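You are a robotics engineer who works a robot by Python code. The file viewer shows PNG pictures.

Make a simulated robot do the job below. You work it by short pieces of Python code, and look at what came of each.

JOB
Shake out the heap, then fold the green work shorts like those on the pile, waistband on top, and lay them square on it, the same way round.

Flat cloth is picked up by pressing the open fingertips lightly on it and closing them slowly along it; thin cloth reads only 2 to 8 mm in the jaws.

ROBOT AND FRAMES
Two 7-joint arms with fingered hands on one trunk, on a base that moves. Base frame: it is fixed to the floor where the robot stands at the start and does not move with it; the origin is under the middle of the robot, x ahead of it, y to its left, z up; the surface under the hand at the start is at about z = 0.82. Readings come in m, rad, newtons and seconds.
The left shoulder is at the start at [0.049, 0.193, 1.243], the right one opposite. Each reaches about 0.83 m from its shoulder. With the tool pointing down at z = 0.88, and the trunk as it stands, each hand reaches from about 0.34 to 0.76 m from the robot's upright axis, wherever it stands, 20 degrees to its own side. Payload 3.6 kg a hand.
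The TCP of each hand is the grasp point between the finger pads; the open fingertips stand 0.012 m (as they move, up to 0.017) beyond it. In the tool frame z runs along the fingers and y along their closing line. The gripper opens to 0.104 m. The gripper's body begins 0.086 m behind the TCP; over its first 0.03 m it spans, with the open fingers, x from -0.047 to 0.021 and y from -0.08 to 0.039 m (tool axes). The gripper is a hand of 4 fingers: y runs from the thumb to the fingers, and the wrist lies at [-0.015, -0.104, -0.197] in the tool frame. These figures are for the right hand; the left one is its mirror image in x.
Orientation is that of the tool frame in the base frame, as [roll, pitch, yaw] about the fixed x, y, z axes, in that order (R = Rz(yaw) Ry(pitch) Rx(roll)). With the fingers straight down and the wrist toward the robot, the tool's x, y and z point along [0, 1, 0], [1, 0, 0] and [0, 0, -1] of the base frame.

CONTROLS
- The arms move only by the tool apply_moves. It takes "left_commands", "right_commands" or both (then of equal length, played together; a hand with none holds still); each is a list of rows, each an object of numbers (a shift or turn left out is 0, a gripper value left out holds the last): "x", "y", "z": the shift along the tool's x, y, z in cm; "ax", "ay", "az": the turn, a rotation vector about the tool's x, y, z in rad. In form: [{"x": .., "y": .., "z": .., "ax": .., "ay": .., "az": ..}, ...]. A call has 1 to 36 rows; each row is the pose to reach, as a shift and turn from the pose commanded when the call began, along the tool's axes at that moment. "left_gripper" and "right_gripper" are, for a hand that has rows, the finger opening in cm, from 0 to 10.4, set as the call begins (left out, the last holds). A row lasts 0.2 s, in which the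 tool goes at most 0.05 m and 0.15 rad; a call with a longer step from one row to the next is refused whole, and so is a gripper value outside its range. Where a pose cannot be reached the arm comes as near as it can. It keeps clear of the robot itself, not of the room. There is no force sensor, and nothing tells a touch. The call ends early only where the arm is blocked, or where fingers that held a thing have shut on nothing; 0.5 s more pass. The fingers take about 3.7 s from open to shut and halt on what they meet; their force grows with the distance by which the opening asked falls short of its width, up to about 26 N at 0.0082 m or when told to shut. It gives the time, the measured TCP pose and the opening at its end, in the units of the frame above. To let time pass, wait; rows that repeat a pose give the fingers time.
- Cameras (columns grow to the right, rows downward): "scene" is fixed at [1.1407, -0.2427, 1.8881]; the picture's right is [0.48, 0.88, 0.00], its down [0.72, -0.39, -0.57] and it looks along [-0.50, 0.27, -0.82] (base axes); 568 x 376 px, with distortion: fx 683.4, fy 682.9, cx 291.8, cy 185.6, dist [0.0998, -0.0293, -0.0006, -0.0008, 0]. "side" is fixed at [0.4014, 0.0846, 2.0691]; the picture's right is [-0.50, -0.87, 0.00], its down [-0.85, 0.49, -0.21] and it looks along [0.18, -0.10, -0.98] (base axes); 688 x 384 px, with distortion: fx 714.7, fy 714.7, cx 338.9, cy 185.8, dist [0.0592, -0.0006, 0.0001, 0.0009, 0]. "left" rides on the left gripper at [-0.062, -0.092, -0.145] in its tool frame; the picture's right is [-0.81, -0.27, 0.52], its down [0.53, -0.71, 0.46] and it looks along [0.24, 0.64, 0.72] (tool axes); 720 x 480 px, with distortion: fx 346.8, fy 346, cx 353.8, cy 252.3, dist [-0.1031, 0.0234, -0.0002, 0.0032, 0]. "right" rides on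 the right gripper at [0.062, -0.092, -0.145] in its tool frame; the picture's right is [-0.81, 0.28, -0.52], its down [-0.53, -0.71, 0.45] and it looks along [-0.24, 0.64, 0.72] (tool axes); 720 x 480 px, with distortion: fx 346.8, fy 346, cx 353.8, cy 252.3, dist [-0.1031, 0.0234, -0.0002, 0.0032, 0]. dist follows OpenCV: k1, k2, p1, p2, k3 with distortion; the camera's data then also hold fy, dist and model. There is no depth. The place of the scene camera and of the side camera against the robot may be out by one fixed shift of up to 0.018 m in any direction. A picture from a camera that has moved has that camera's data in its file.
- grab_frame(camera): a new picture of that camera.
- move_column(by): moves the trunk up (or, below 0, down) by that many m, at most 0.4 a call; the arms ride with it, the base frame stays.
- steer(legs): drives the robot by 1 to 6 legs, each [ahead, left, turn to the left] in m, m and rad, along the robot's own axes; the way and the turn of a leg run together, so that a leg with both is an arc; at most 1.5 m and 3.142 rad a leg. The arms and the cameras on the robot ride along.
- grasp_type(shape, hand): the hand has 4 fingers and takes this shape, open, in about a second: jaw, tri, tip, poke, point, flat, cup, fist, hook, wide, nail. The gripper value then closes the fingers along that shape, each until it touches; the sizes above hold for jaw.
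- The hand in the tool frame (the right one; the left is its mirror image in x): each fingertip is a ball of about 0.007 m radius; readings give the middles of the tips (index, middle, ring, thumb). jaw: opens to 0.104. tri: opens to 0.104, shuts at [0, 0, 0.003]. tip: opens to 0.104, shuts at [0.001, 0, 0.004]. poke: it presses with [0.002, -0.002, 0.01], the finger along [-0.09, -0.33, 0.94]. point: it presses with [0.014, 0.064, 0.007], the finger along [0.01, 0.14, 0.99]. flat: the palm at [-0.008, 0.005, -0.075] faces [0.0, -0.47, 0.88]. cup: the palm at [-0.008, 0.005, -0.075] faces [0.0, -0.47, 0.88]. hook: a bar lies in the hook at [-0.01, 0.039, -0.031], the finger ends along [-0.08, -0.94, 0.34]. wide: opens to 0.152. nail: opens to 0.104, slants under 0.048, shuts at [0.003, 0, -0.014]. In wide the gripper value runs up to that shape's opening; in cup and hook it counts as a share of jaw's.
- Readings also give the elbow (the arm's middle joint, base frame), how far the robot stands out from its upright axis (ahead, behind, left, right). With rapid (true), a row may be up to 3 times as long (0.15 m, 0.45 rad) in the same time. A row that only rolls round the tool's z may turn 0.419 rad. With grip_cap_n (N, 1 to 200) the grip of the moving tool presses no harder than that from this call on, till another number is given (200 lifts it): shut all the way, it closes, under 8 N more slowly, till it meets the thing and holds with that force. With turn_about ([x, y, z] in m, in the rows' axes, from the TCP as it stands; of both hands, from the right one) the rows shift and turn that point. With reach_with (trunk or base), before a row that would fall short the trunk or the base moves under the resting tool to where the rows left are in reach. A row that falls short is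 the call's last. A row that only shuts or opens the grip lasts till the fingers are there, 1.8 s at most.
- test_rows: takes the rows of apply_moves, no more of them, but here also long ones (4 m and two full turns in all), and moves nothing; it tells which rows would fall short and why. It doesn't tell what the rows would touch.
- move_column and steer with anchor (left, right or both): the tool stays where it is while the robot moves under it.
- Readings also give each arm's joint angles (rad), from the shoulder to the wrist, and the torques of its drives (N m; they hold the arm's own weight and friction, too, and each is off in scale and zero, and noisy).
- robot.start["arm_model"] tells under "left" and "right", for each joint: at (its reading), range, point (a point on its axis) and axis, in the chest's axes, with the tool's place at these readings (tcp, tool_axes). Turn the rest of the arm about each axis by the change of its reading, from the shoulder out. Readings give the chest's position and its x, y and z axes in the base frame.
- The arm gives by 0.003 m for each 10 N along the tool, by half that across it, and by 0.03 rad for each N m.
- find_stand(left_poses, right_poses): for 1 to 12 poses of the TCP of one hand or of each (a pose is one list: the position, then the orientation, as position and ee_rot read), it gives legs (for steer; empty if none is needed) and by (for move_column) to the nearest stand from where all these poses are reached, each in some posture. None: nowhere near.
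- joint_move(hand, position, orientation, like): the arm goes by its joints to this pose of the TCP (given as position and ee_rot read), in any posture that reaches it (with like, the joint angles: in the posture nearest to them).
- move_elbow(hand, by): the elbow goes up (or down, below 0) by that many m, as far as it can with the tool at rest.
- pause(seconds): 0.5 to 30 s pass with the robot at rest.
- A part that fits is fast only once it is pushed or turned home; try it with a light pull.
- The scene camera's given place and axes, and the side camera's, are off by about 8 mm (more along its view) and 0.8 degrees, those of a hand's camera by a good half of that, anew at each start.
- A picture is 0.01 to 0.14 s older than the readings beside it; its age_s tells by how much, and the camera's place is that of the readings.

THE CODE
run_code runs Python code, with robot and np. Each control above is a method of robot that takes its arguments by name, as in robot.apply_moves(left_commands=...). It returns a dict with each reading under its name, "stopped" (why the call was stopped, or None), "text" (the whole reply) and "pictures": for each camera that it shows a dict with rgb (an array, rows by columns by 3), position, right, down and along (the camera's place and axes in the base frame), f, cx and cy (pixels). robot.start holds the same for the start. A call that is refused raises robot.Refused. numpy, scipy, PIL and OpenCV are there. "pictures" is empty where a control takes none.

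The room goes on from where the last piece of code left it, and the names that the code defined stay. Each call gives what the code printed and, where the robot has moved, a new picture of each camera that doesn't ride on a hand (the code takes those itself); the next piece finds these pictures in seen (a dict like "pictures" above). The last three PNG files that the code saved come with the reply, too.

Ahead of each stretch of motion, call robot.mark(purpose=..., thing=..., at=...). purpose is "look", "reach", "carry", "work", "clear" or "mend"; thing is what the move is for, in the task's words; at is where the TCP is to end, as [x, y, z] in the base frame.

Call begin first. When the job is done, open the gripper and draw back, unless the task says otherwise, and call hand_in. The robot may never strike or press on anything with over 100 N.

Request:
begin()

```text
The code runs in /workdir/runs/start0.
clock: 0.0
left_position: [0.5113, 0.2771, 1.0923]
left_ee_rot: [-3.14, 0.0, 1.571]
left_opening: 0.1036
left_shape: jaw
left_fingertips: [[-0.0058, 0.0578, 0.0029], [0.0112, 0.0589, 0.0037], [0.0279, 0.0597, -0.0003], [0.0005, -0.0589, 0.003]]
left_joint angles: [1.066, 0.567, -0.072, 1.998, 0.62, -1.95, 0.304]
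left_joint torques: [11.12, 4.76, 3.72, 1.58, -0.04, 0.29, 0.11]
left_elbow: [0.243, 0.359, 1.061]
right_position: [0.4547, -0.2041, 1.1025]
right_ee_rot: [-3.142, 0.0, 1.571]
right_opening: 0.1037
right_shape: jaw
right_fingertips: [[0.0055, 0.0579, 0.0029], [-0.0115, 0.059, 0.0041], [-0.0282, 0.0586, 0.0007], [0.0003, -0.0589, 0.0023]]
right_joint angles: [1.389, 0.979, -0.71, 2.269, -2.145, 1.737, -2.175]
right_joint torques: [11.13, 3.19, 5.89, 0.82, -0.6, -0.47, -0.02]
right_elbow: [0.224, -0.441, 1.164]
trunk travel left (down, up): [-0.469, 0.067]
robot x, y, heading: [-0.0007, 0.0009, -0.002]
stands out: [0.59, 0.26, 0.43, 0.52]
chest position: [0.0307, -0.0, 1.2497]
chest axes: [[0.9363, 0.0, -0.3512], [0.0, 1.0, 0.0], [0.3512, 0.0, 0.9363]]
at 0 s; pictures: scene, side
```

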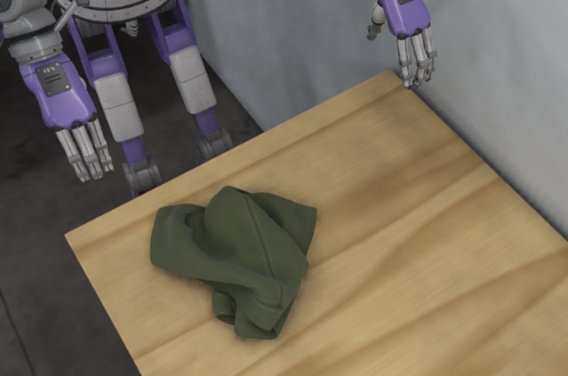

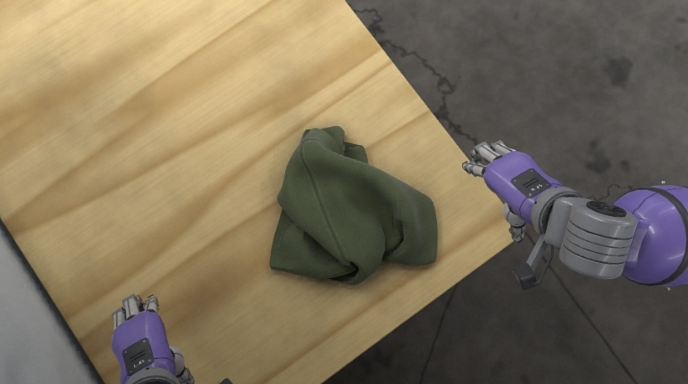

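```python
from PIL import Image
import json
print(robot.start.keys())
def save(p,name,s=1):
    im=Image.fromarray(p['rgb'])
    if s!=1: im=im.resize((int(im.width*s),int(im.height*s)),Image.LANCZOS)
    im.save(name)
P={}
for c in ['left','right']:
    r=robot.grab_frame(camera=c)
    P[c]=r['pictures'][c]
    print({k:v for k,v in P[c].items() if k!='rgb'})
    save(P[c],c+'.png',1.5)
print({k:v for k,v in robot.start['pictures']['scene'].items() if k!='rgb'})
print(robot.start['arm_model'])
```

```text
dict_keys(['stopped', 'text', 'clock', 'left_position', 'left_ee_rot', 'left_opening', 'left_shape', 'left_fingertips', 'left_joint angles', 'left_joint torques', 'left_elbow', 'right_position', 'right_ee_rot', 'right_opening', 'right_shape', 'right_fingertips', 'right_joint angles', 'right_joint torques', 'right_elbow', 'trunk travel left (down, up)', 'robot x, y, heading', 'stands out', 'chest position', 'chest axes', 'pictures', 'arm_model'])
{'position': array([0.4203, 0.2147, 1.2371]), 'right': array([-0.275 , -0.8109, -0.5167]), 'down': array([-0.7147,  0.5319, -0.4543]), 'along': array([ 0.6432,  0.2442, -0.7257]), 'f': 346.8, 'cx': 353.8, 'cy': 252.3, 'fy': 346.0, 'dist': array([-0.1031,  0.0234, -0.0002,  0.0032,  0.    ]), 'model': 'radial', 'age_s': 0.045}
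{'position': array([ 0.3628, -0.1415,  1.248 ]), 'right': array([ 0.2762, -0.8096,  0.518 ]), 'down': array([-0.7128, -0.534 , -0.4547]), 'along': array([ 0.6448, -0.2436, -0.7245]), 'f': 346.8, 'cx': 353.8, 'cy': 252.3, 'fy': 346.0, 'dist': array([-0.1031,  0.0234, -0.0002,  0.0032,  0.    ]), 'model': 'radial', 'age_s': 0.046}
{'position': array([ 1.1407, -0.2427,  1.8881]), 'right': array([0.4762, 0.8793, 0.    ]), 'down': array([ 0.7232, -0.3917, -0.5688]), 'along': array([-0.5001,  0.2709, -0.8225]), 'f': 683.4, 'cx': 291.8, 'cy': 185.6, 'fy': 682.9, 'dist': array([ 0.0998, -0.0293, -0.0006, -0.0008,  0.    ]), 'model': 'radial', 'age_s': 0.048}
{'left': {'at': [1.06552, 0.56776, -0.07191, 1.99805, 0.62029, -1.95006, 0.30421], 'range': [[-1.15192, 2.96706], [-0.40143, 2.56563], [-2.56563, 2.56563], [0.03491, 2.51327], [-2.86234, 2.86234], [-2.00713, 2.00713], [-3.00197, 3.00197]], 'point': [[0.02, 0.1246, 0.0], [0.02, 0.1926, 0.0], [0.0891, 0.2429, -0.0382], [0.2652, 0.3586, -0.1024], [0.3062, 0.3465, -0.0157], [0.3384, 0.2921, 0.1697], [0.3848, 0.2921, 0.1401]], 'axis': [[0.0, -1.0, 0.0], [0.484, 0.0, 0.8751], [-0.7378, -0.5377, 0.4081], [0.4346, -0.8409, -0.3224], [-0.1643, 0.2779, -0.9464], [-0.1611, -0.9542, -0.2522], [-0.8432, 0.0002, 0.5376]], 'slides': [False, False, False, False, False, False, False], 'tcp': [0.5052, 0.277, 0.0214], 'tool_axes': [[0.0001, 1.0, -0.0003], [0.9368, 0.0001, 0.3498], [0.3498, -0.0003, -0.9368]]}, 'right': {'at': [1.38998, 0.97965, -0.7107, 2.26823, -2.14431, 1.7373, -2.17503], 'range': [[-1.15192, 2.96706], [-0.40143, 2.56563], [-2.56563, 2.56563], [0.03491, 2.51327], [-2.86234, 2.86234], [-2.00713, 2.00713], [-3.00197, 3.00197]], 'point': [[0.02, -0.1246, 0.0], [0.02, -0.1926, 0.0], [0.0713, -0.2703, -0.0094], [0.2105, -0.4411,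 -0.0124], [0.2501, -0.378, 0.0493], [0.2816, -0.219, 0.1592], [0.328, -0.219, 0.1296]], 'axis': [[0.0, -1.0, 0.0], [-0.1798, 0.0, -0.9837], [0.5482, -0.8303, -0.1002], [-0.5018, -0.4224, 0.7549], [0.1608, 0.8119, 0.5612], [-0.4416, 0.5677, -0.6948], [0.8438, -0.0004, -0.5367]], 'slides': [False, False, False, False, False, False, False], 'tcp': [0.4487, -0.2041, 0.0111], 'tool_axes': [[0.0, 1.0, -0.0007], [0.9364, 0.0002, 0.3509], [0.3509, -0.0006, -0.9364]]}}
at 0 s; pictures: left.png, right.png
```

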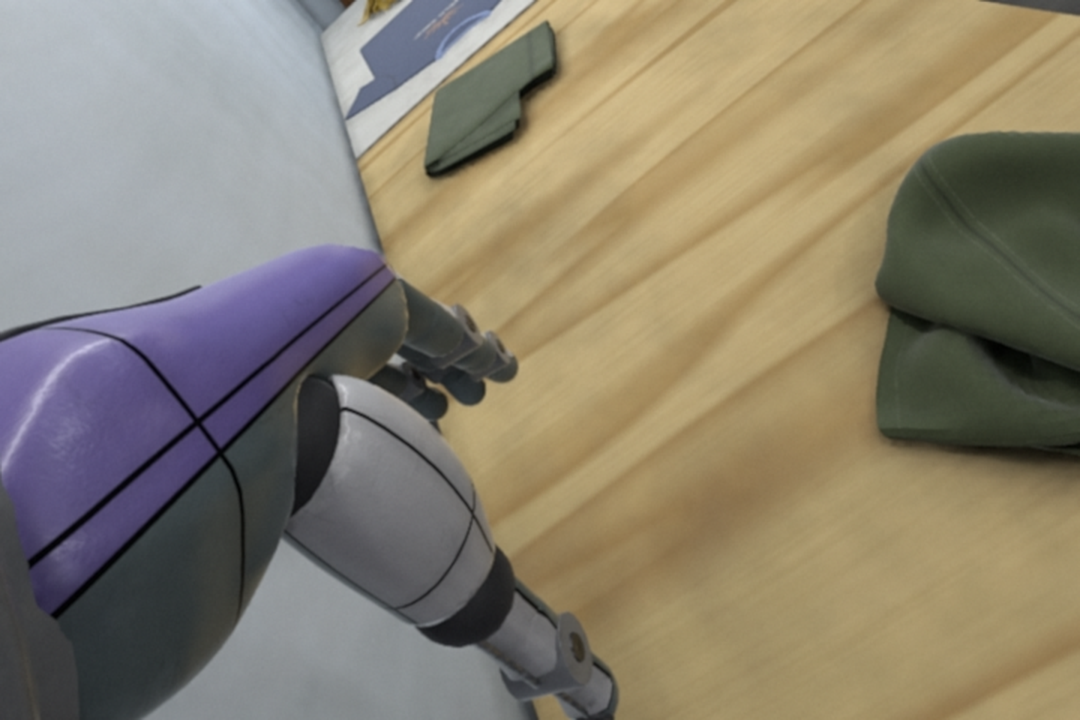

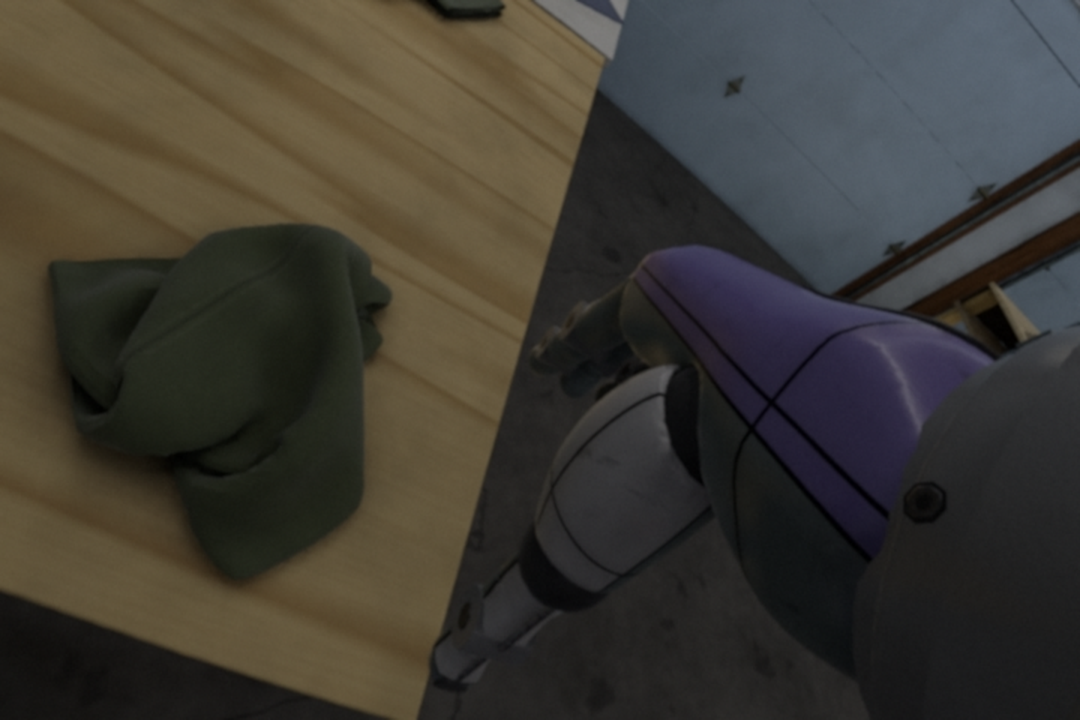

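```python
import cv2
from PIL import ImageDraw
from scipy.spatial.transform import Rotation as Rot
def K(p): return np.array([[p['f'],0,p['cx']],[0,p.get('fy',p['f']),p['cy']],[0,0,1.]])
def RC(p): return np.array([p['right'],p['down'],p['along']])
def proj(p,X):
    X=np.atleast_2d(np.array(X,float))
    c=(X-p['position'])@RC(p).T
    x=c[:,0]/c[:,2]; y=c[:,1]/c[:,2]
    k1,k2,p1,p2,k3=p['dist']
    r2=x*x+y*y
    d=1+k1*r2+k2*r2**2+k3*r2**3
    xd=x*d+2*p1*x*y+p2*(r2+2*x*x); yd=y*d+p1*(r2+2*y*y)+2*p2*x*y
    uv=np.stack([p['f']*xd+p['cx'],p.get('fy',p['f'])*yd+p['cy']],1)
    uv[(c[:,2]<=0.01)|(r2>2.6)]=-1e4
    return uv
def ray(p,u,v):
    n=cv2.undistortPointsIter(np.array([[[u,v]]],float),K(p),np.array(p['dist']),None,None,(3,50,1e-9))[0,0]
    d=RC(p).T@np.array([n[0],n[1],1]); return d/np.linalg.norm(d)
def onz(p,u,v,z=0.82):
    d=ray(p,u,v); t=(z-p['position'][2])/d[2]; return p['position']+t*d
def tri(*obs):
    A=np.zeros((3,3));b=np.zeros(3)
    for p,u,v in obs:
        d=ray(p,u,v);M=np.eye(3)-np.outer(d,d);A+=M;b+=M@p['position']
    X=np.linalg.solve(A,b)
    return X,[float(np.linalg.norm(np.cross(X-p['position'],ray(p,u,v)))) for p,u,v in obs]
def top(p,x0,x1,y0,y1,z=0.82,res=0.001,grid=0.1,name=None,gain=1):
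    # up = +x, left=+y
    xs=np.arange(x1,x0,-res); ys=np.arange(y1,y0,-res)
    XX,YY=np.meshgrid(xs,ys,indexing='ij')
    uv=proj(p,np.stack([XX.ravel(),YY.ravel(),np.full(XX.size,z)],1)).astype(np.float32)
    im=cv2.remap(p['rgb'],uv[:,0].reshape(XX.shape),uv[:,1].reshape(XX.shape),cv2.INTER_CUBIC)
    if gain!=1: im=np.clip(im.astype(float)*gain,0,255).astype(np.uint8)
    I=Image.fromarray(im); D=ImageDraw.Draw(I,'RGBA')
    if grid:
        for gx in np.arange(np.ceil(x0/grid)*grid,x1,grid):
            r=(x1-gx)/res; D.line([(0,r),(I.width,r)],fill=(255,255,255,70)); D.text((2,r+1),'x%.2f'%gx,fill=(255,0,0))
        for gy in np.arange(np.ceil(y0/grid)*grid,y1,grid):
            c=(y1-gy)/res; D.line([(c,0),(c,I.height)],fill=(255,255,255,70)); D.text((c+2,2),'y%.2f'%gy,fill=(255,0,0))
    if name: I.save(name)
    return I
S0=robot.start['pictures']
top(P['left'],0.2,2.0,-0.4,0.9,res=0.0016,name='a.png')
a=top(S0['scene'],0.2,1.2,-0.4,0.7,res=0.0014);b=top(S0['side'],0.2,1.2,-0.4,0.7,res=0.0014)
def hcat(*ims):
    W=sum(i.width for i in ims);H=max(i.height for i in ims);o=Image.new('RGB',(W,H));x=0
    for i in ims:o.paste(i,(x,0));x+=i.width
    return o
hcat(a,b).save('b.png')
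def crop(p,u0,v0,u1,v1,s=4,gain=1):
    im=np.clip(p['rgb'][v0:v1,u0:u1].astype(float)*gain,0,255).astype(np.uint8)
    return Image.fromarray(im).resize(((u1-u0)*s,(v1-v0)*s),Image.BICUBIC)
crop(P['left'],250,0,400,140,7,1.4).save('c.png')
```

```text
at 0 s; pictures: a.png, b.png, c.png
```

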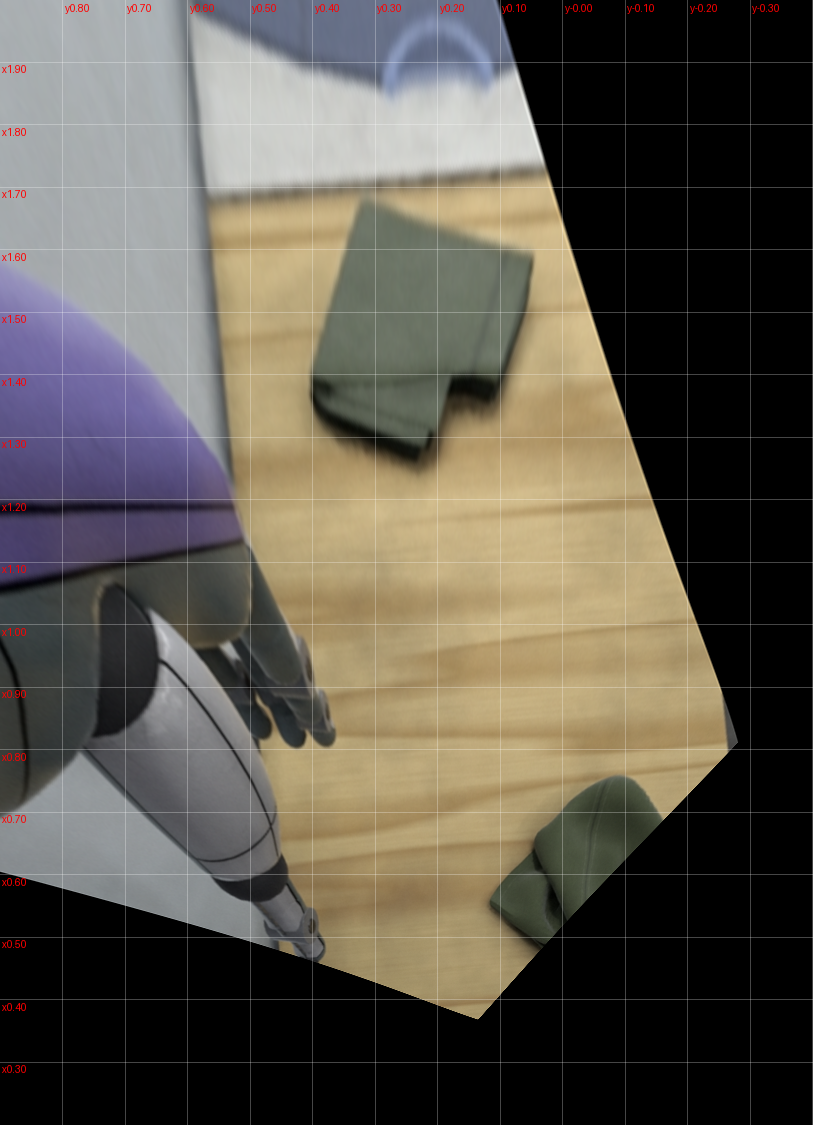

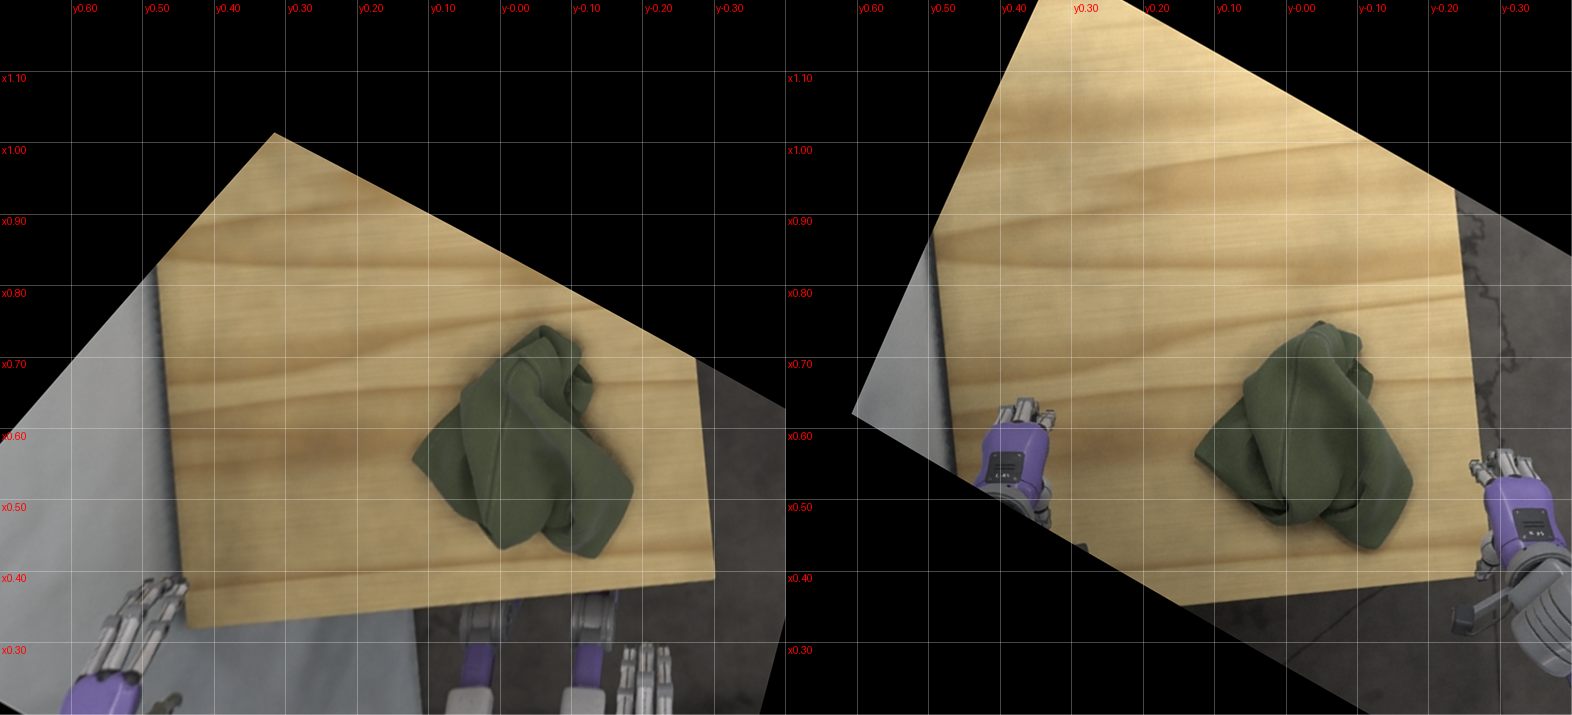

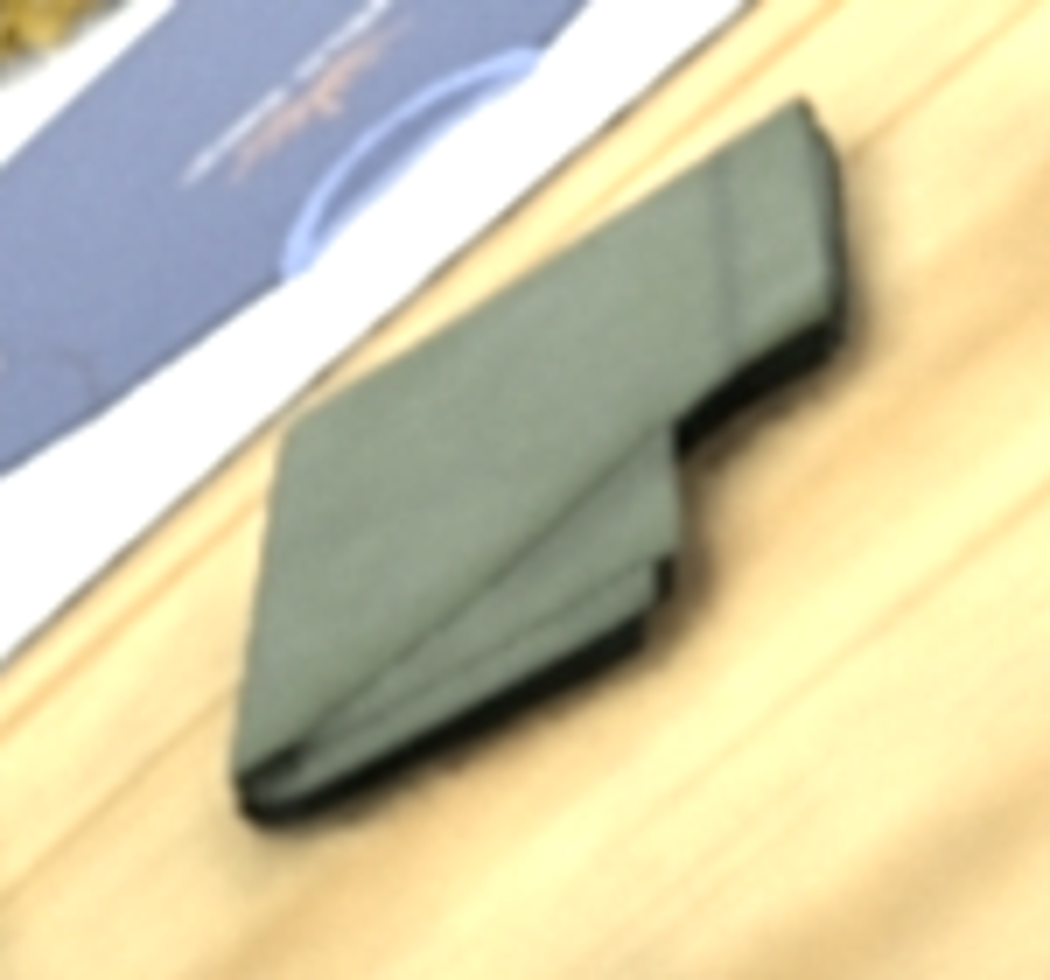

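```python
def enh(I,lo=None,hi=None):
    a=np.array(I).astype(float)
    g=a.mean(2)
    m=(a[...,1]>=a[...,0]*0.98)&(a[...,1]>a[...,2]*1.1)
    if hi is None: hi=np.percentile(g[m],99.5)*1.25 if m.sum()>100 else 255
    if lo is None: lo=np.percentile(g[m],1)*0.6 if m.sum()>100 else 0
    return Image.fromarray(np.clip((a-lo)/(hi-lo)*255,0,255).astype(np.uint8))
enh(crop(S0['scene'],135,170,335,355,5)).save('a.png')
enh(crop(S0['side'],255,110,455,300,5)).save('b.png')
enh(crop(P['right'],20,130,280,400,4)).save('c.png')
```

```text
at 0 s; pictures: a.png, b.png, c.png
```

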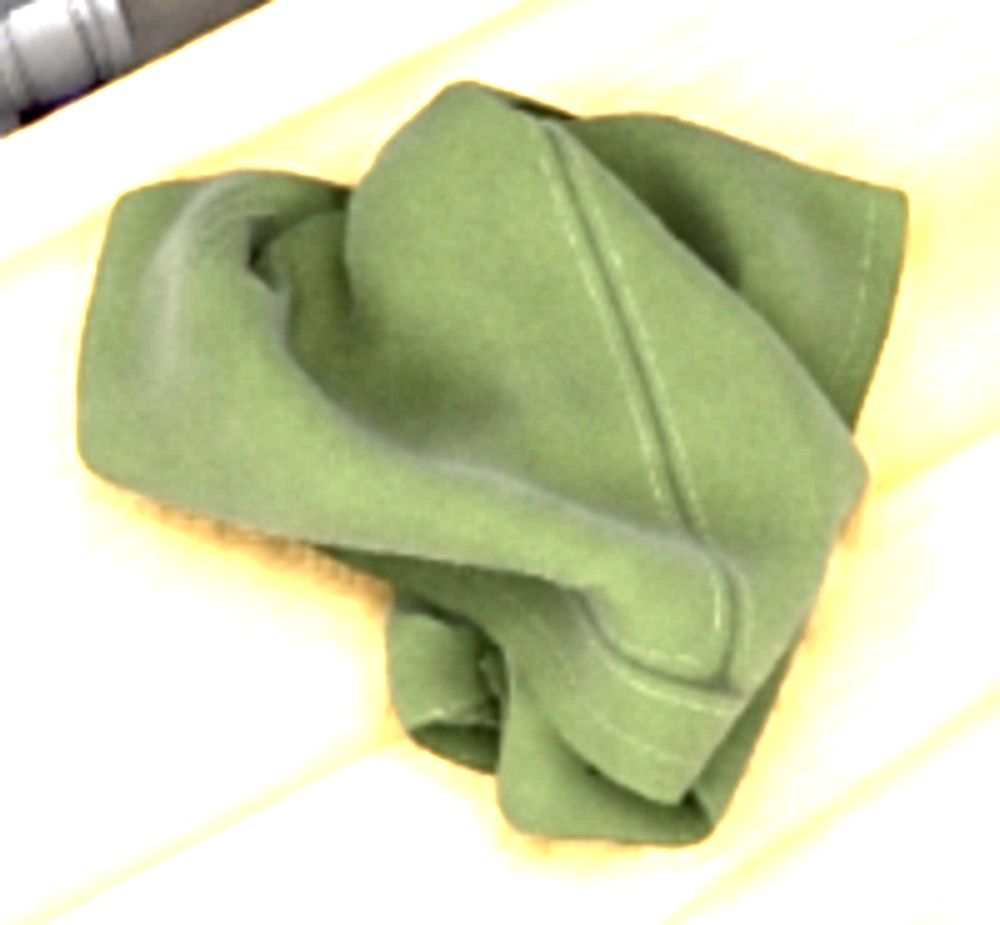

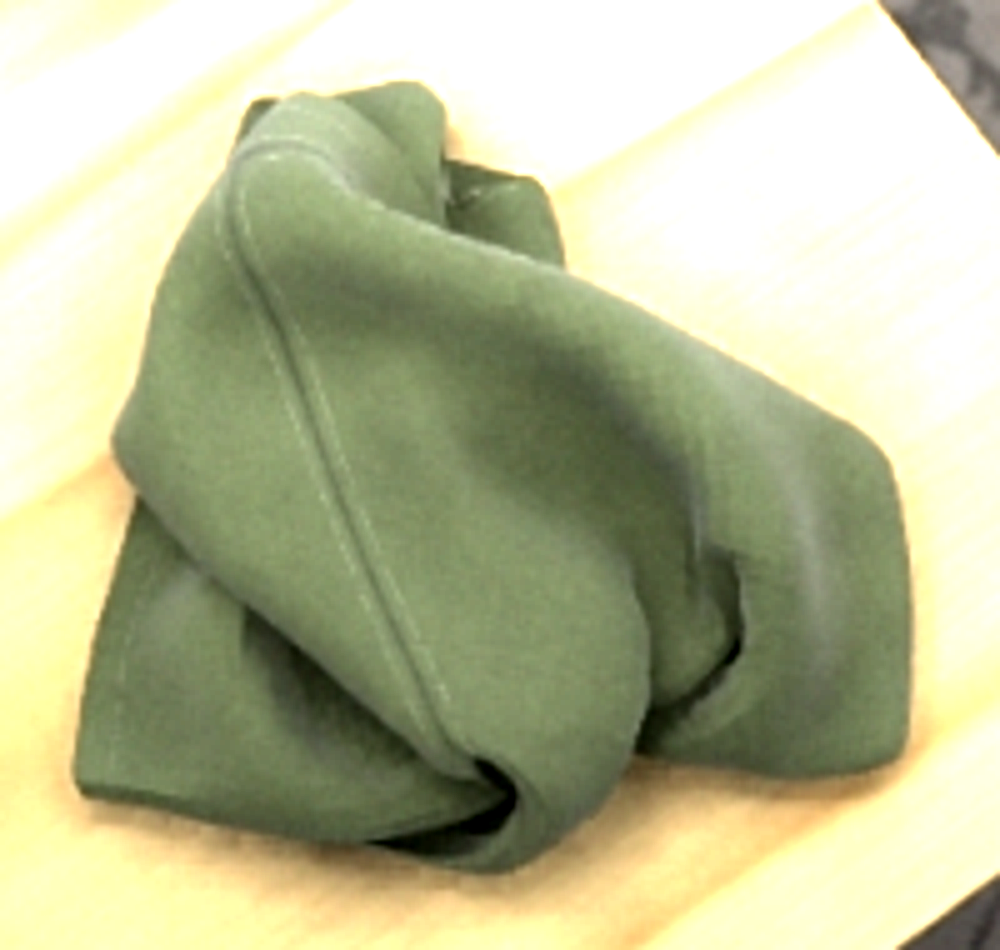

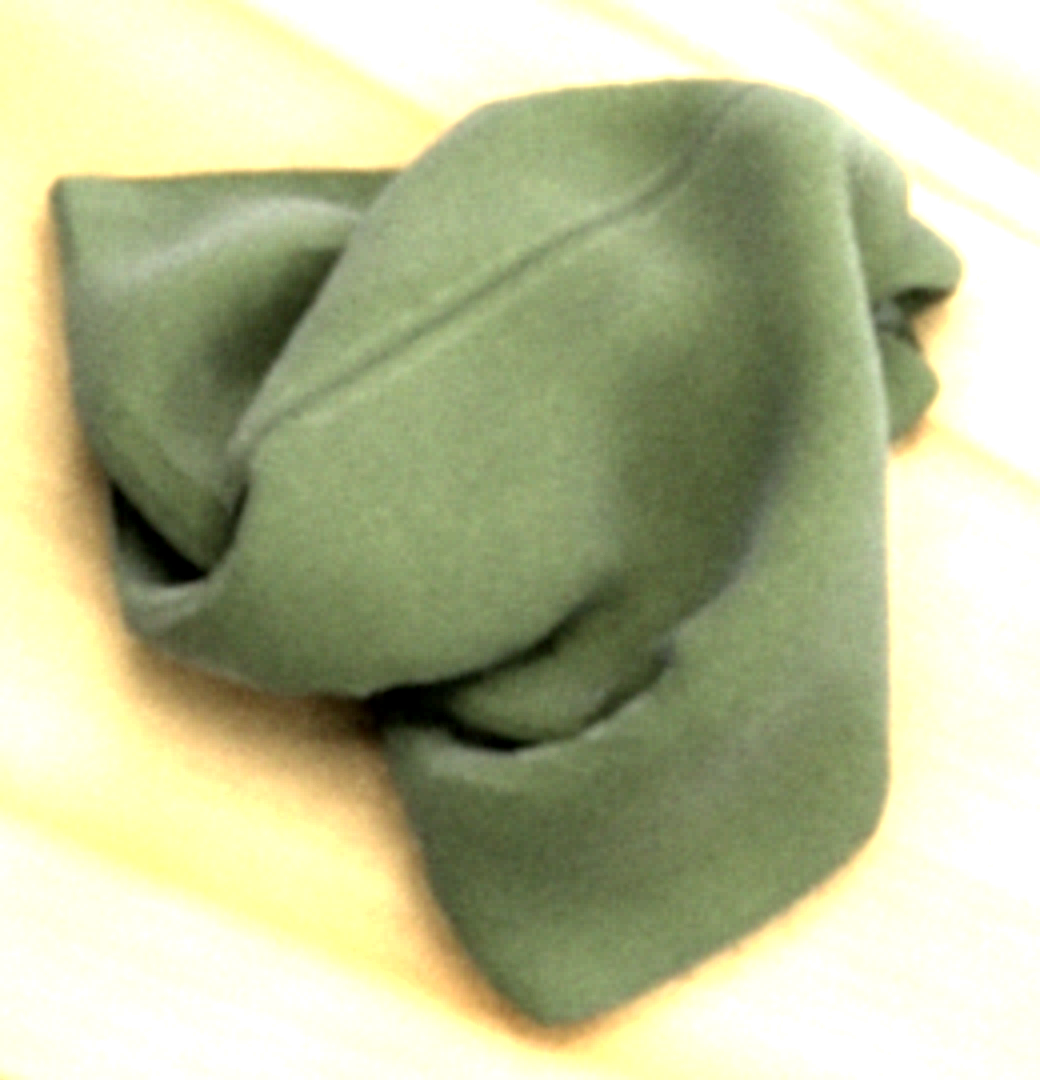

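```python
import time
np.set_printoptions(precision=3,suppress=True,linewidth=160)
sc=lambda u,v:(S0['scene'],135+u/5-0.4,170+v/5-0.4)
sd=lambda u,v:(S0['side'],255+u/5-0.4,110+v/5-0.4)
rt=lambda u,v:(P['right'],20+u/4-0.375,130+v/4-0.375)
lf=lambda u,v:(P['left'],u/1.5,v/1.5)
print('hem corner',tri(sc(906,192),sd(78,795),rt(55,180),lf(880,434)))
print('hem corner fixed',tri(sc(906,192),sd(78,795)),'hand',tri(rt(55,180),lf(880,434)))
print('seam/band',tri(sc(728,686),sd(238,158)))
print('crotch',tri(sc(548,125),sd(462,755),rt(255,440)))
print('band fold',tri(sc(682,802),sd(295,95)))
print('far corner',tri(sc(712,835),sd(252,103)))
print('far corner2',tri(sc(508,825),sd(425,85)))
print('curl',tri(sc(410,735),sd(535,178)))
print('near right',tri(sc(120,195),sd(903,760),rt(545,1020)))
print('right',tri(sc(85,465),sd(888,455),rt(880,825)))
print('left',tri(sc(866,470),sd(113,445),rt(480,108),lf(878,285)))
for u,v in [(597,92),(700,185),(815,287)]:
    print('floor/wall',onz(P['right'],u/1.5,v/1.5,0.0))
for u,v in [(606,60),(418,718),(0,592),(535,0)]:
    print('table',onz(P['right'],u/1.5,v/1.5,0.82))
for u,v in [(65,235),(392,69),(143,375),(567,240)]:
    print('table sc',onz(S0['scene'],u,v,0.82))
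print('pile corner',tri((P['left'],250+800/7,97/7),(P['right'],502/1.5,5/1.5)))
a=top(P['right'],-1,3,-3,1,z=0.0,res=0.004,grid=0.5,gain=1.8,name='a.png')
a=top(P['left'],1.1,1.7,-0.1,0.5,z=0.84,res=0.001,gain=1.2);b=top(P['right'],1.1,1.7,-0.1,0.5,z=0.84,res=0.001,gain=1.8)
hcat(a,b).save('b.png')
```

```text
hem corner (array([0.56 , 0.124, 0.826]), [0.0012197893852957152, 0.006446147868464336, 0.002489506801258331, 0.006391009707064654])
hem corner fixed (array([0.561, 0.126, 0.824]), [0.0037002765025449347, 0.0037002765025449386]) hand (array([0.556, 0.12 , 0.83 ]), [0.0032644858787684587, 0.003264485878768485])
seam/band (array([ 0.721, -0.031,  0.865]), [0.004840848084571376, 0.0048408480845714315])
crotch (array([0.504, 0.008, 0.878]), [0.0016040825884300548, 0.0030147689394082276, 0.002288748619660076])
band fold (array([ 0.739, -0.061,  0.841]), [0.00249653623772028, 0.0024965362377202317])
far corner (array([ 0.748, -0.051,  0.822]), [0.00588012479020178, 0.005880124790201795])
far corner2 (array([ 0.719, -0.108,  0.835]), [0.007432699421167395, 0.007432699421167362])
curl (array([ 0.672, -0.124,  0.828]), [0.005367128735373323, 0.005367128735373369])
near right (array([ 0.428, -0.13 ,  0.829]), [0.004148042104037682, 0.0056621455248088695, 0.0017220608263897395])
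right (array([ 0.522, -0.183,  0.822]), [0.00349070291455862, 0.005775708670984777, 0.00237466067554767])
left (array([0.659, 0.052, 0.838]), [0.002621024073039438, 0.008036399592015027, 0.0007685735722400973, 0.00662824623194857])
floor/wall [ 3.772 -0.283  0.   ]
floor/wall [ 3.682 -1.158  0.   ]
floor/wall [ 3.668 -2.281  0.   ]
table [ 1.731 -0.17   0.82 ]
table [ 0.396 -0.299  0.82 ]
table [ 0.362 -0.018  0.82 ]
table [1.741 0.045 0.82 ]
table sc [ 0.393 -0.299  0.82 ]
table sc [0.326 0.443 0.82 ]
table sc [ 0.699 -0.271  0.82 ]
table sc [0.828 0.483 0.82 ]
pile corner (array([1.491, 0.061, 0.852]), [0.0007919133825284308, 0.0007919133825283058])
at 0 s; pictures: a.png, b.png
```

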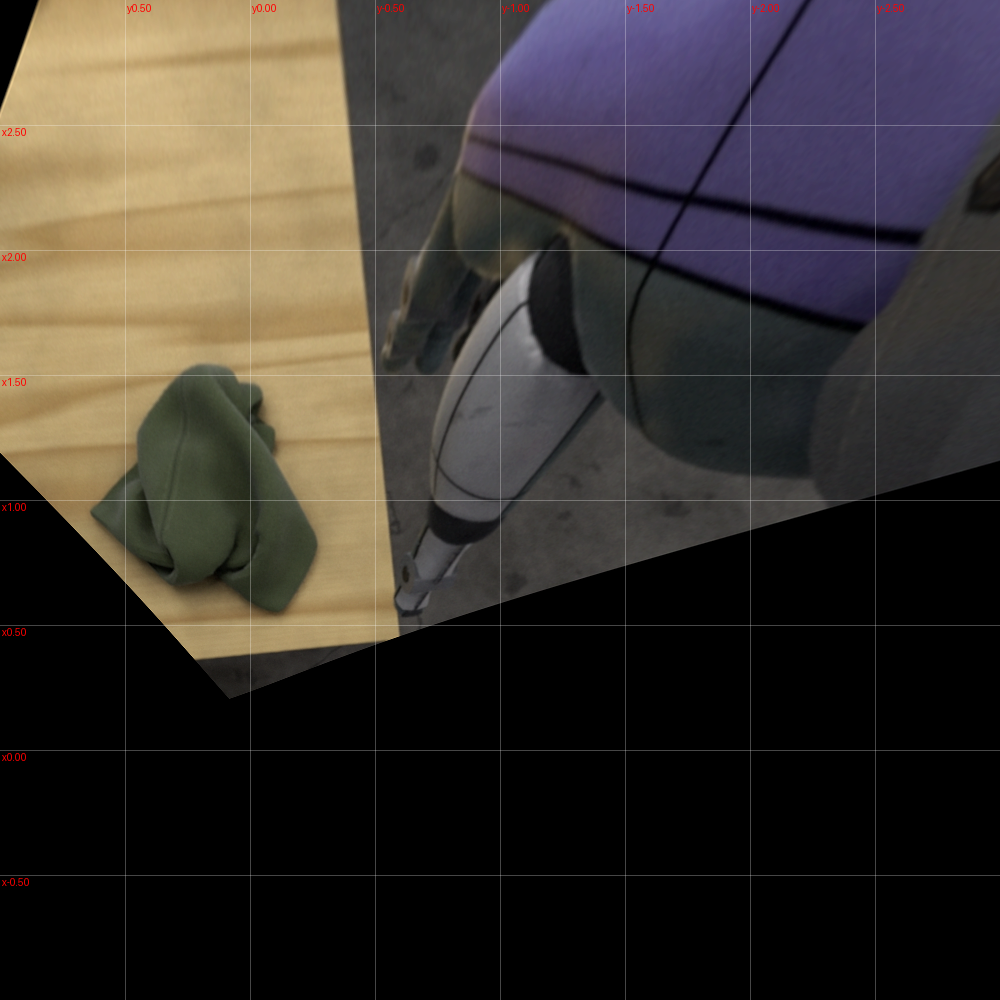

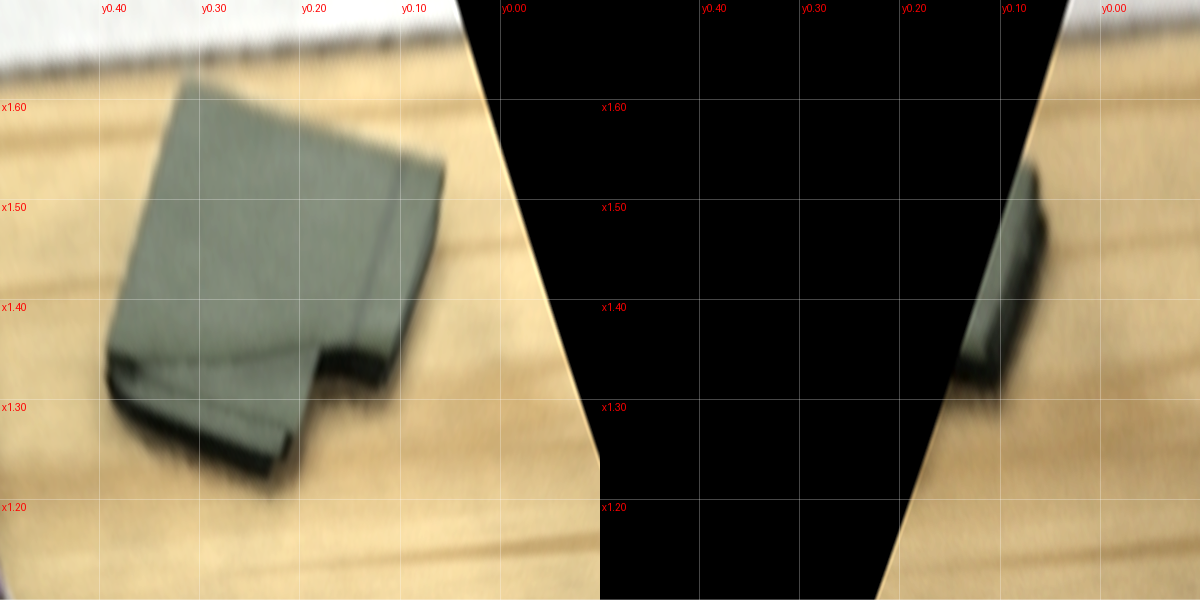

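```python
from scipy.spatial.transform import Slerp
from scipy.interpolate import PchipInterpolator
R0=np.array([[0,1,0],[1,0,0],[0,0,-1.]]).T
def ori(yaw=0,pitch=0,roll=0):
    # pitch>0: fingers point forward; roll>0: fingers point to the left (about the hand's forward axis)
    return Rot.from_euler('z',yaw,degrees=True).as_matrix()@Rot.from_euler('x',roll,degrees=True).as_matrix()@Rot.from_euler('y',-pitch,degrees=True).as_matrix()@R0
def e2R(e): return Rot.from_euler('xyz',e).as_matrix()
def pose(p,R): return list(map(float,p))+list(map(float,Rot.from_matrix(R).as_euler('xyz')))
last=robot.start
cmd={h:(np.array(last[h+'_position']),e2R(last[h+'_ee_rot'])) for h in('left','right')}
def sync(h=None):
    for k in ([h] if h else ['left','right']):
        cmd[k]=(np.array(last[k+'_position']),e2R(last[k+'_ee_rot']))
def torows(h,poses):
    p0,Rr=cmd[h];rows=[]
    for p,R in poses:
        d=Rr.T@(np.array(p)-p0)*100; a=Rot.from_matrix(Rr.T@R).as_rotvec()
        rows.append(dict(x=float(d[0]),y=float(d[1]),z=float(d[2]),ax=float(a[0]),ay=float(a[1]),az=float(a[2])))
    return rows
def curve(h,wps,s):
    # wps: list of (p,R) after the present pose; s: knots 0..1 (len(wps)+1)
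    ps=np.array([cmd[h][0]]+[np.array(w[0],float) for w in wps]); Rs=Rot.from_matrix([cmd[h][1]]+[w[1] for w in wps])
    f=PchipInterpolator(s,ps); g=Slerp(s,Rs)
    return lambda t:(f(t),g(float(np.clip(t,0,1))).as_matrix())
def ease(t,a=0.25):
    v=1/(1-a)
    return np.where(t<a,v*t*t/(2*a),np.where(t>1-a,1-v*(1-t)**2/(2*a),v*(t-a/2)))
def plan(L=None,R=None,v=0.04,w=0.13,n=None,a=0.2):
    W={k:x for k,x in(('left',L),('right',R)) if x}
    seg=None
    for h,wp in W.items():
        al=[cmd[h]]+list(wp)
        d=np.array([max(np.linalg.norm(np.array(al[i+1][0])-np.array(al[i][0]))/v,Rot.from_matrix(al[i][1].T@al[i+1][1]).magnitude()/w,1e-3) for i in range(len(wp))])
        seg=d if seg is None else np.maximum(seg,d)
    s=np.r_[0,np.cumsum(seg)]/seg.sum()
    F={h:curve(h,wp,s) for h,wp in W.items()}
    N=n or max(2,int(np.ceil(seg.sum()/(1-a))))
    while True:
        ts=ease(np.arange(1,N+1)/N,a); out={h:[f(t) for t in ts] for h,f in F.items()}
        ok=True
        for h,ps in out.items():
            al=[cmd[h]]+ps
            for i in range(N):
                if np.linalg.norm(al[i+1][0]-al[i][0])>0.049 or Rot.from_matrix(al[i][1].T@al[i+1][1]).magnitude()>0.147: ok=False
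        if ok: return out
        N+=1
def show(r):
    print('t=%.1f'%r['clock'],'stopped:',r['stopped'])
    for h in('left','right'):
        print(' ',h,np.array(r[h+'_position']),'err',np.round((np.array(r[h+'_position'])-cmd[h][0])*1000,1),'rot err %.3f'%Rot.from_matrix(cmd[h][1].T@e2R(r[h+'_ee_rot'])).magnitude(),'open',r[h+'_opening'],'q',np.round(r[h+'_joint angles'],2))
def play(out,gl=None,gr=None,quiet=False,**kw):
    global last
    N=len(next(iter(out.values())))
    for i in range(0,N,36):
        args={h+'_commands':torows(h,ps[i:i+36]) for h,ps in out.items()}
        if gl is not None and i==0: args['left_gripper']=gl
        if gr is not None and i==0: args['right_gripper']=gr
        r=robot.apply_moves(**args,**kw); last=r
        for h,ps in out.items(): cmd[h]=(np.array(ps[i:i+36][-1][0]),ps[i:i+36][-1][1])
        bad=r['stopped'] or any(np.linalg.norm(np.array(r[h+'_position'])-cmd[h][0])>0.015 for h in out)
        if bad:
            show(r); print(r['text']); sync(); raise RuntimeError('stopped/short')
    if not quiet: show(r)
    return r
def test(out):
    N=len(next(iter(out.values()))); idx=np.unique(np.linspace(0,N-1,min(N,36)).round().astype(int))
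    r=robot.test_rows(**{h+'_commands':torows(h,[ps[i] for i in idx]) for h,ps in out.items()})
    print(r['text'][:900]); return r
def grab(*cs):
    return {c:robot.grab_frame(camera=c)['pictures'][c] for c in cs}
# arm model
AM=robot.start['arm_model']
def fk(h,q,full=False):
    m=AM[h]; T=np.eye(4); pts=[]
    for i in range(7):
        a=np.array(m['axis'][i]);a/=np.linalg.norm(a);p=np.array(m['point'][i])
        pts.append(T[:3,:3]@p+T[:3,3])
        Ri=Rot.from_rotvec(a*(q[i]-m['at'][i])).as_matrix();Ti=np.eye(4);Ti[:3,:3]=Ri;Ti[:3,3]=p-Ri@p;T=T@Ti
    p=T[:3,:3]@np.array(m['tcp'])+T[:3,3];R=T[:3,:3]@np.array(m['tool_axes']).T
    return (p,R,pts) if full else (p,R)
for x,z,pi in [(0.8,0.84,0),(0.85,0.85,20),(0.9,0.85,30),(0.9,0.85,45),(0.55,1.4,45),(0.55,1.4,70),(0.55,1.4,20),(0.45,1.25,45),(0.4,0.84,0),(0.35,0.84,0)]:
    r=robot.find_stand(left_poses=[pose([x,0.2,z],ori(0,pi))],right_poses=[pose([x,-0.2,z],ori(0,pi))])
    print(x,z,pi,r['text'][:200])
```

```text
0.8 0.84 0 legs: [[0.15, 0.0, 0.0]]
by: -0.1
0.85 0.85 20 legs: [[0.15, 0.0, 0.0]]
by: -0.1
0.9 0.85 30 legs: [[0.15, 0.0, 0.0]]
by: -0.2
0.9 0.85 45 legs: [[0.15, 0.0, 0.0]]
by: -0.2
0.55 1.4 45 legs: []
by: 0.0
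0.55 1.4 70 legs: []
by: 0.0
0.55 1.4 20 legs: []
by: 0.0
0.45 1.25 45 legs: []
by: -0.1
0.4 0.84 0 legs: []
by: 0.0
0.35 0.84 0 legs: []
by: 0.0
at 0 s; pictures: scene, side
```

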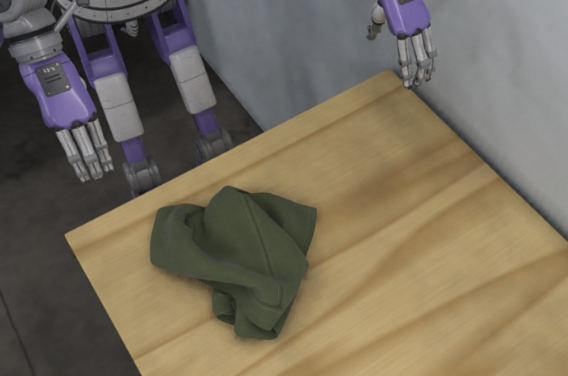

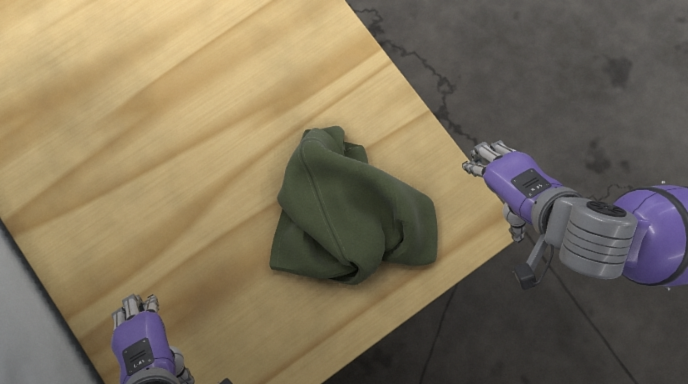

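```python
for h,p,R in [('left',[0.725,-0.04,0.85],ori(-50,0)),('left',[0.725,-0.04,0.85],ori(-40,15)),('left',[0.725,-0.04,0.85],ori(-20,15)),
              ('right',[0.67,-0.12,0.835],ori(50,0)),('right',[0.67,-0.12,0.835],ori(90,0)),('right',[0.67,-0.12,0.835],ori(0,0)),('right',[0.725,-0.04,0.85],ori(0,0)),('right',[0.66,-0.2,0.95],ori(60,0))]:
    r=robot.test_rows(**{h+'_commands':torows(h,[(p,R)])}); print(h,p,r['text'][:400])
# average several frames for a cleaner view
def avg(c,n=8):
    ps=[robot.grab_frame(camera=c)['pictures'][c] for i in range(n)]
    o=dict(ps[-1]); o['rgb']=np.mean([p['rgb'] for p in ps],0).round().astype(np.uint8); return o
A={c:avg(c) for c in('scene','side')}
enh(crop(A['scene'],200,265,300,350,11)).save('a.png')
enh(crop(A['side'],285,115,385,200,11)).save('b.png')
```

```text
left [0.725, -0.04, 0.85] left hand would fall short: row 1 (row 1: the arm is stretched; short by 0.072 m and 0.14 rad; the last pose is in reach with the trunk moved by -0.15 m; with reach_with the robot looks for a place from which the rows are in reach)
left fingertips at the last pose, as now bent (base frame): [[0.758, -0.088, 0.847], [0.771, -0.078, 0.846], [0.785, -0.068, 0.85], [0.687, 0.005, 0.848]]
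left [0.725, -0.04, 0.85] left hand would fall short: row 1 (row 1: the arm is stretched; short by 0.027 m and 0.052 rad; the last pose is in reach with the trunk moved by -0.15 m; with reach_with the robot looks for a place from which the rows are in reach)
left fingertips at the last pose, as now bent (base frame): [[0.765, -0.081, 0.862], [0.776, -0.069, 0.862], [0.787, -0.056, 0.866], [0.682, -0.004, 0.833]]
left [0.725, -0.04, 0.85] left hand would fall short: row 1 (row 1: the arm is stretched; short by 0.006 m and 0.0 rad; the last pose is in reach with the trunk moved by -0.1 m; with reach_with the robot looks for a place from which the rows are in reach)
left fingertips at the last pose, as now bent (base frame): [[0.776, -0.065, 0.862], [0.783, -0.05, 0.862], [0.789, -0.034, 0.866], [0.672, -0.021, 0.833]]
right [0.67, -0.12, 0.835] right hand would fall short: row 1 (row 1: joint 7 at its end (1 is at the shoulder); short by 0.1 m and 0.244 rad; another posture of the arm reaches the last pose; with reach_with the robot looks for a place from which the rows are in reach)
right fingertips at the last pose, as now bent (base frame): [[0.702, -0.072, 0.832], [0.716, -0.082, 0.831], [0.729, -0.093, 0.835], [0.632, -0.165, 0.833]
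right [0.67, -0.12, 0.835] right hand would fall short: row 1 (row 1: joint 7 at its end (1 is at the shoulder); short by 0.2 m and 0.89 rad; the last pose is in reach with the trunk moved by -0.15 m; with reach_with the robot looks for a place from which the rows are in reach)
right fingertips at the last pose, as now bent (base frame): [[0.664, -0.062, 0.832], [0.681, -0.061, 0.831], [0.698, -0.061, 0.835], [0.67, -0.179,
right [0.67, -0.12, 0.835] every row is in reach
right fingertips at the last pose, as now bent (base frame): [[0.728, -0.114, 0.832], [0.729, -0.131, 0.831], [0.729, -0.148, 0.835], [0.611, -0.12, 0.833]]
right [0.725, -0.04, 0.85] right hand would fall short: row 1 (row 1: the arm is stretched; short by 0.018 m and 0.0 rad; the last pose is in reach with the trunk moved by -0.15 m; with reach_with the robot looks for a place from which the rows are in reach)
right fingertips at the last pose, as now bent (base frame): [[0.783, -0.034, 0.847], [0.784, -0.051, 0.846], [0.784, -0.068, 0.85], [0.666, -0.04, 0.848]]
right [0.66, -0.2, 0.95] right hand would fall short: row 1 (row 1: joint 7 at its end (1 is at the shoulder); short by 0.117 m and 0.489 rad; another posture of the arm reaches the last pose; with reach_with the robot looks for a place from which the rows are in reach)
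right fingertips at the last pose, as now bent (base frame): [[0.684, -0.147, 0.947], [0.699, -0.154, 0.946], [0.714, -0.163, 0.95], [0.63, -0.251, 0.948]
at 0 s; pictures: scene, side, a.png, b.png
```

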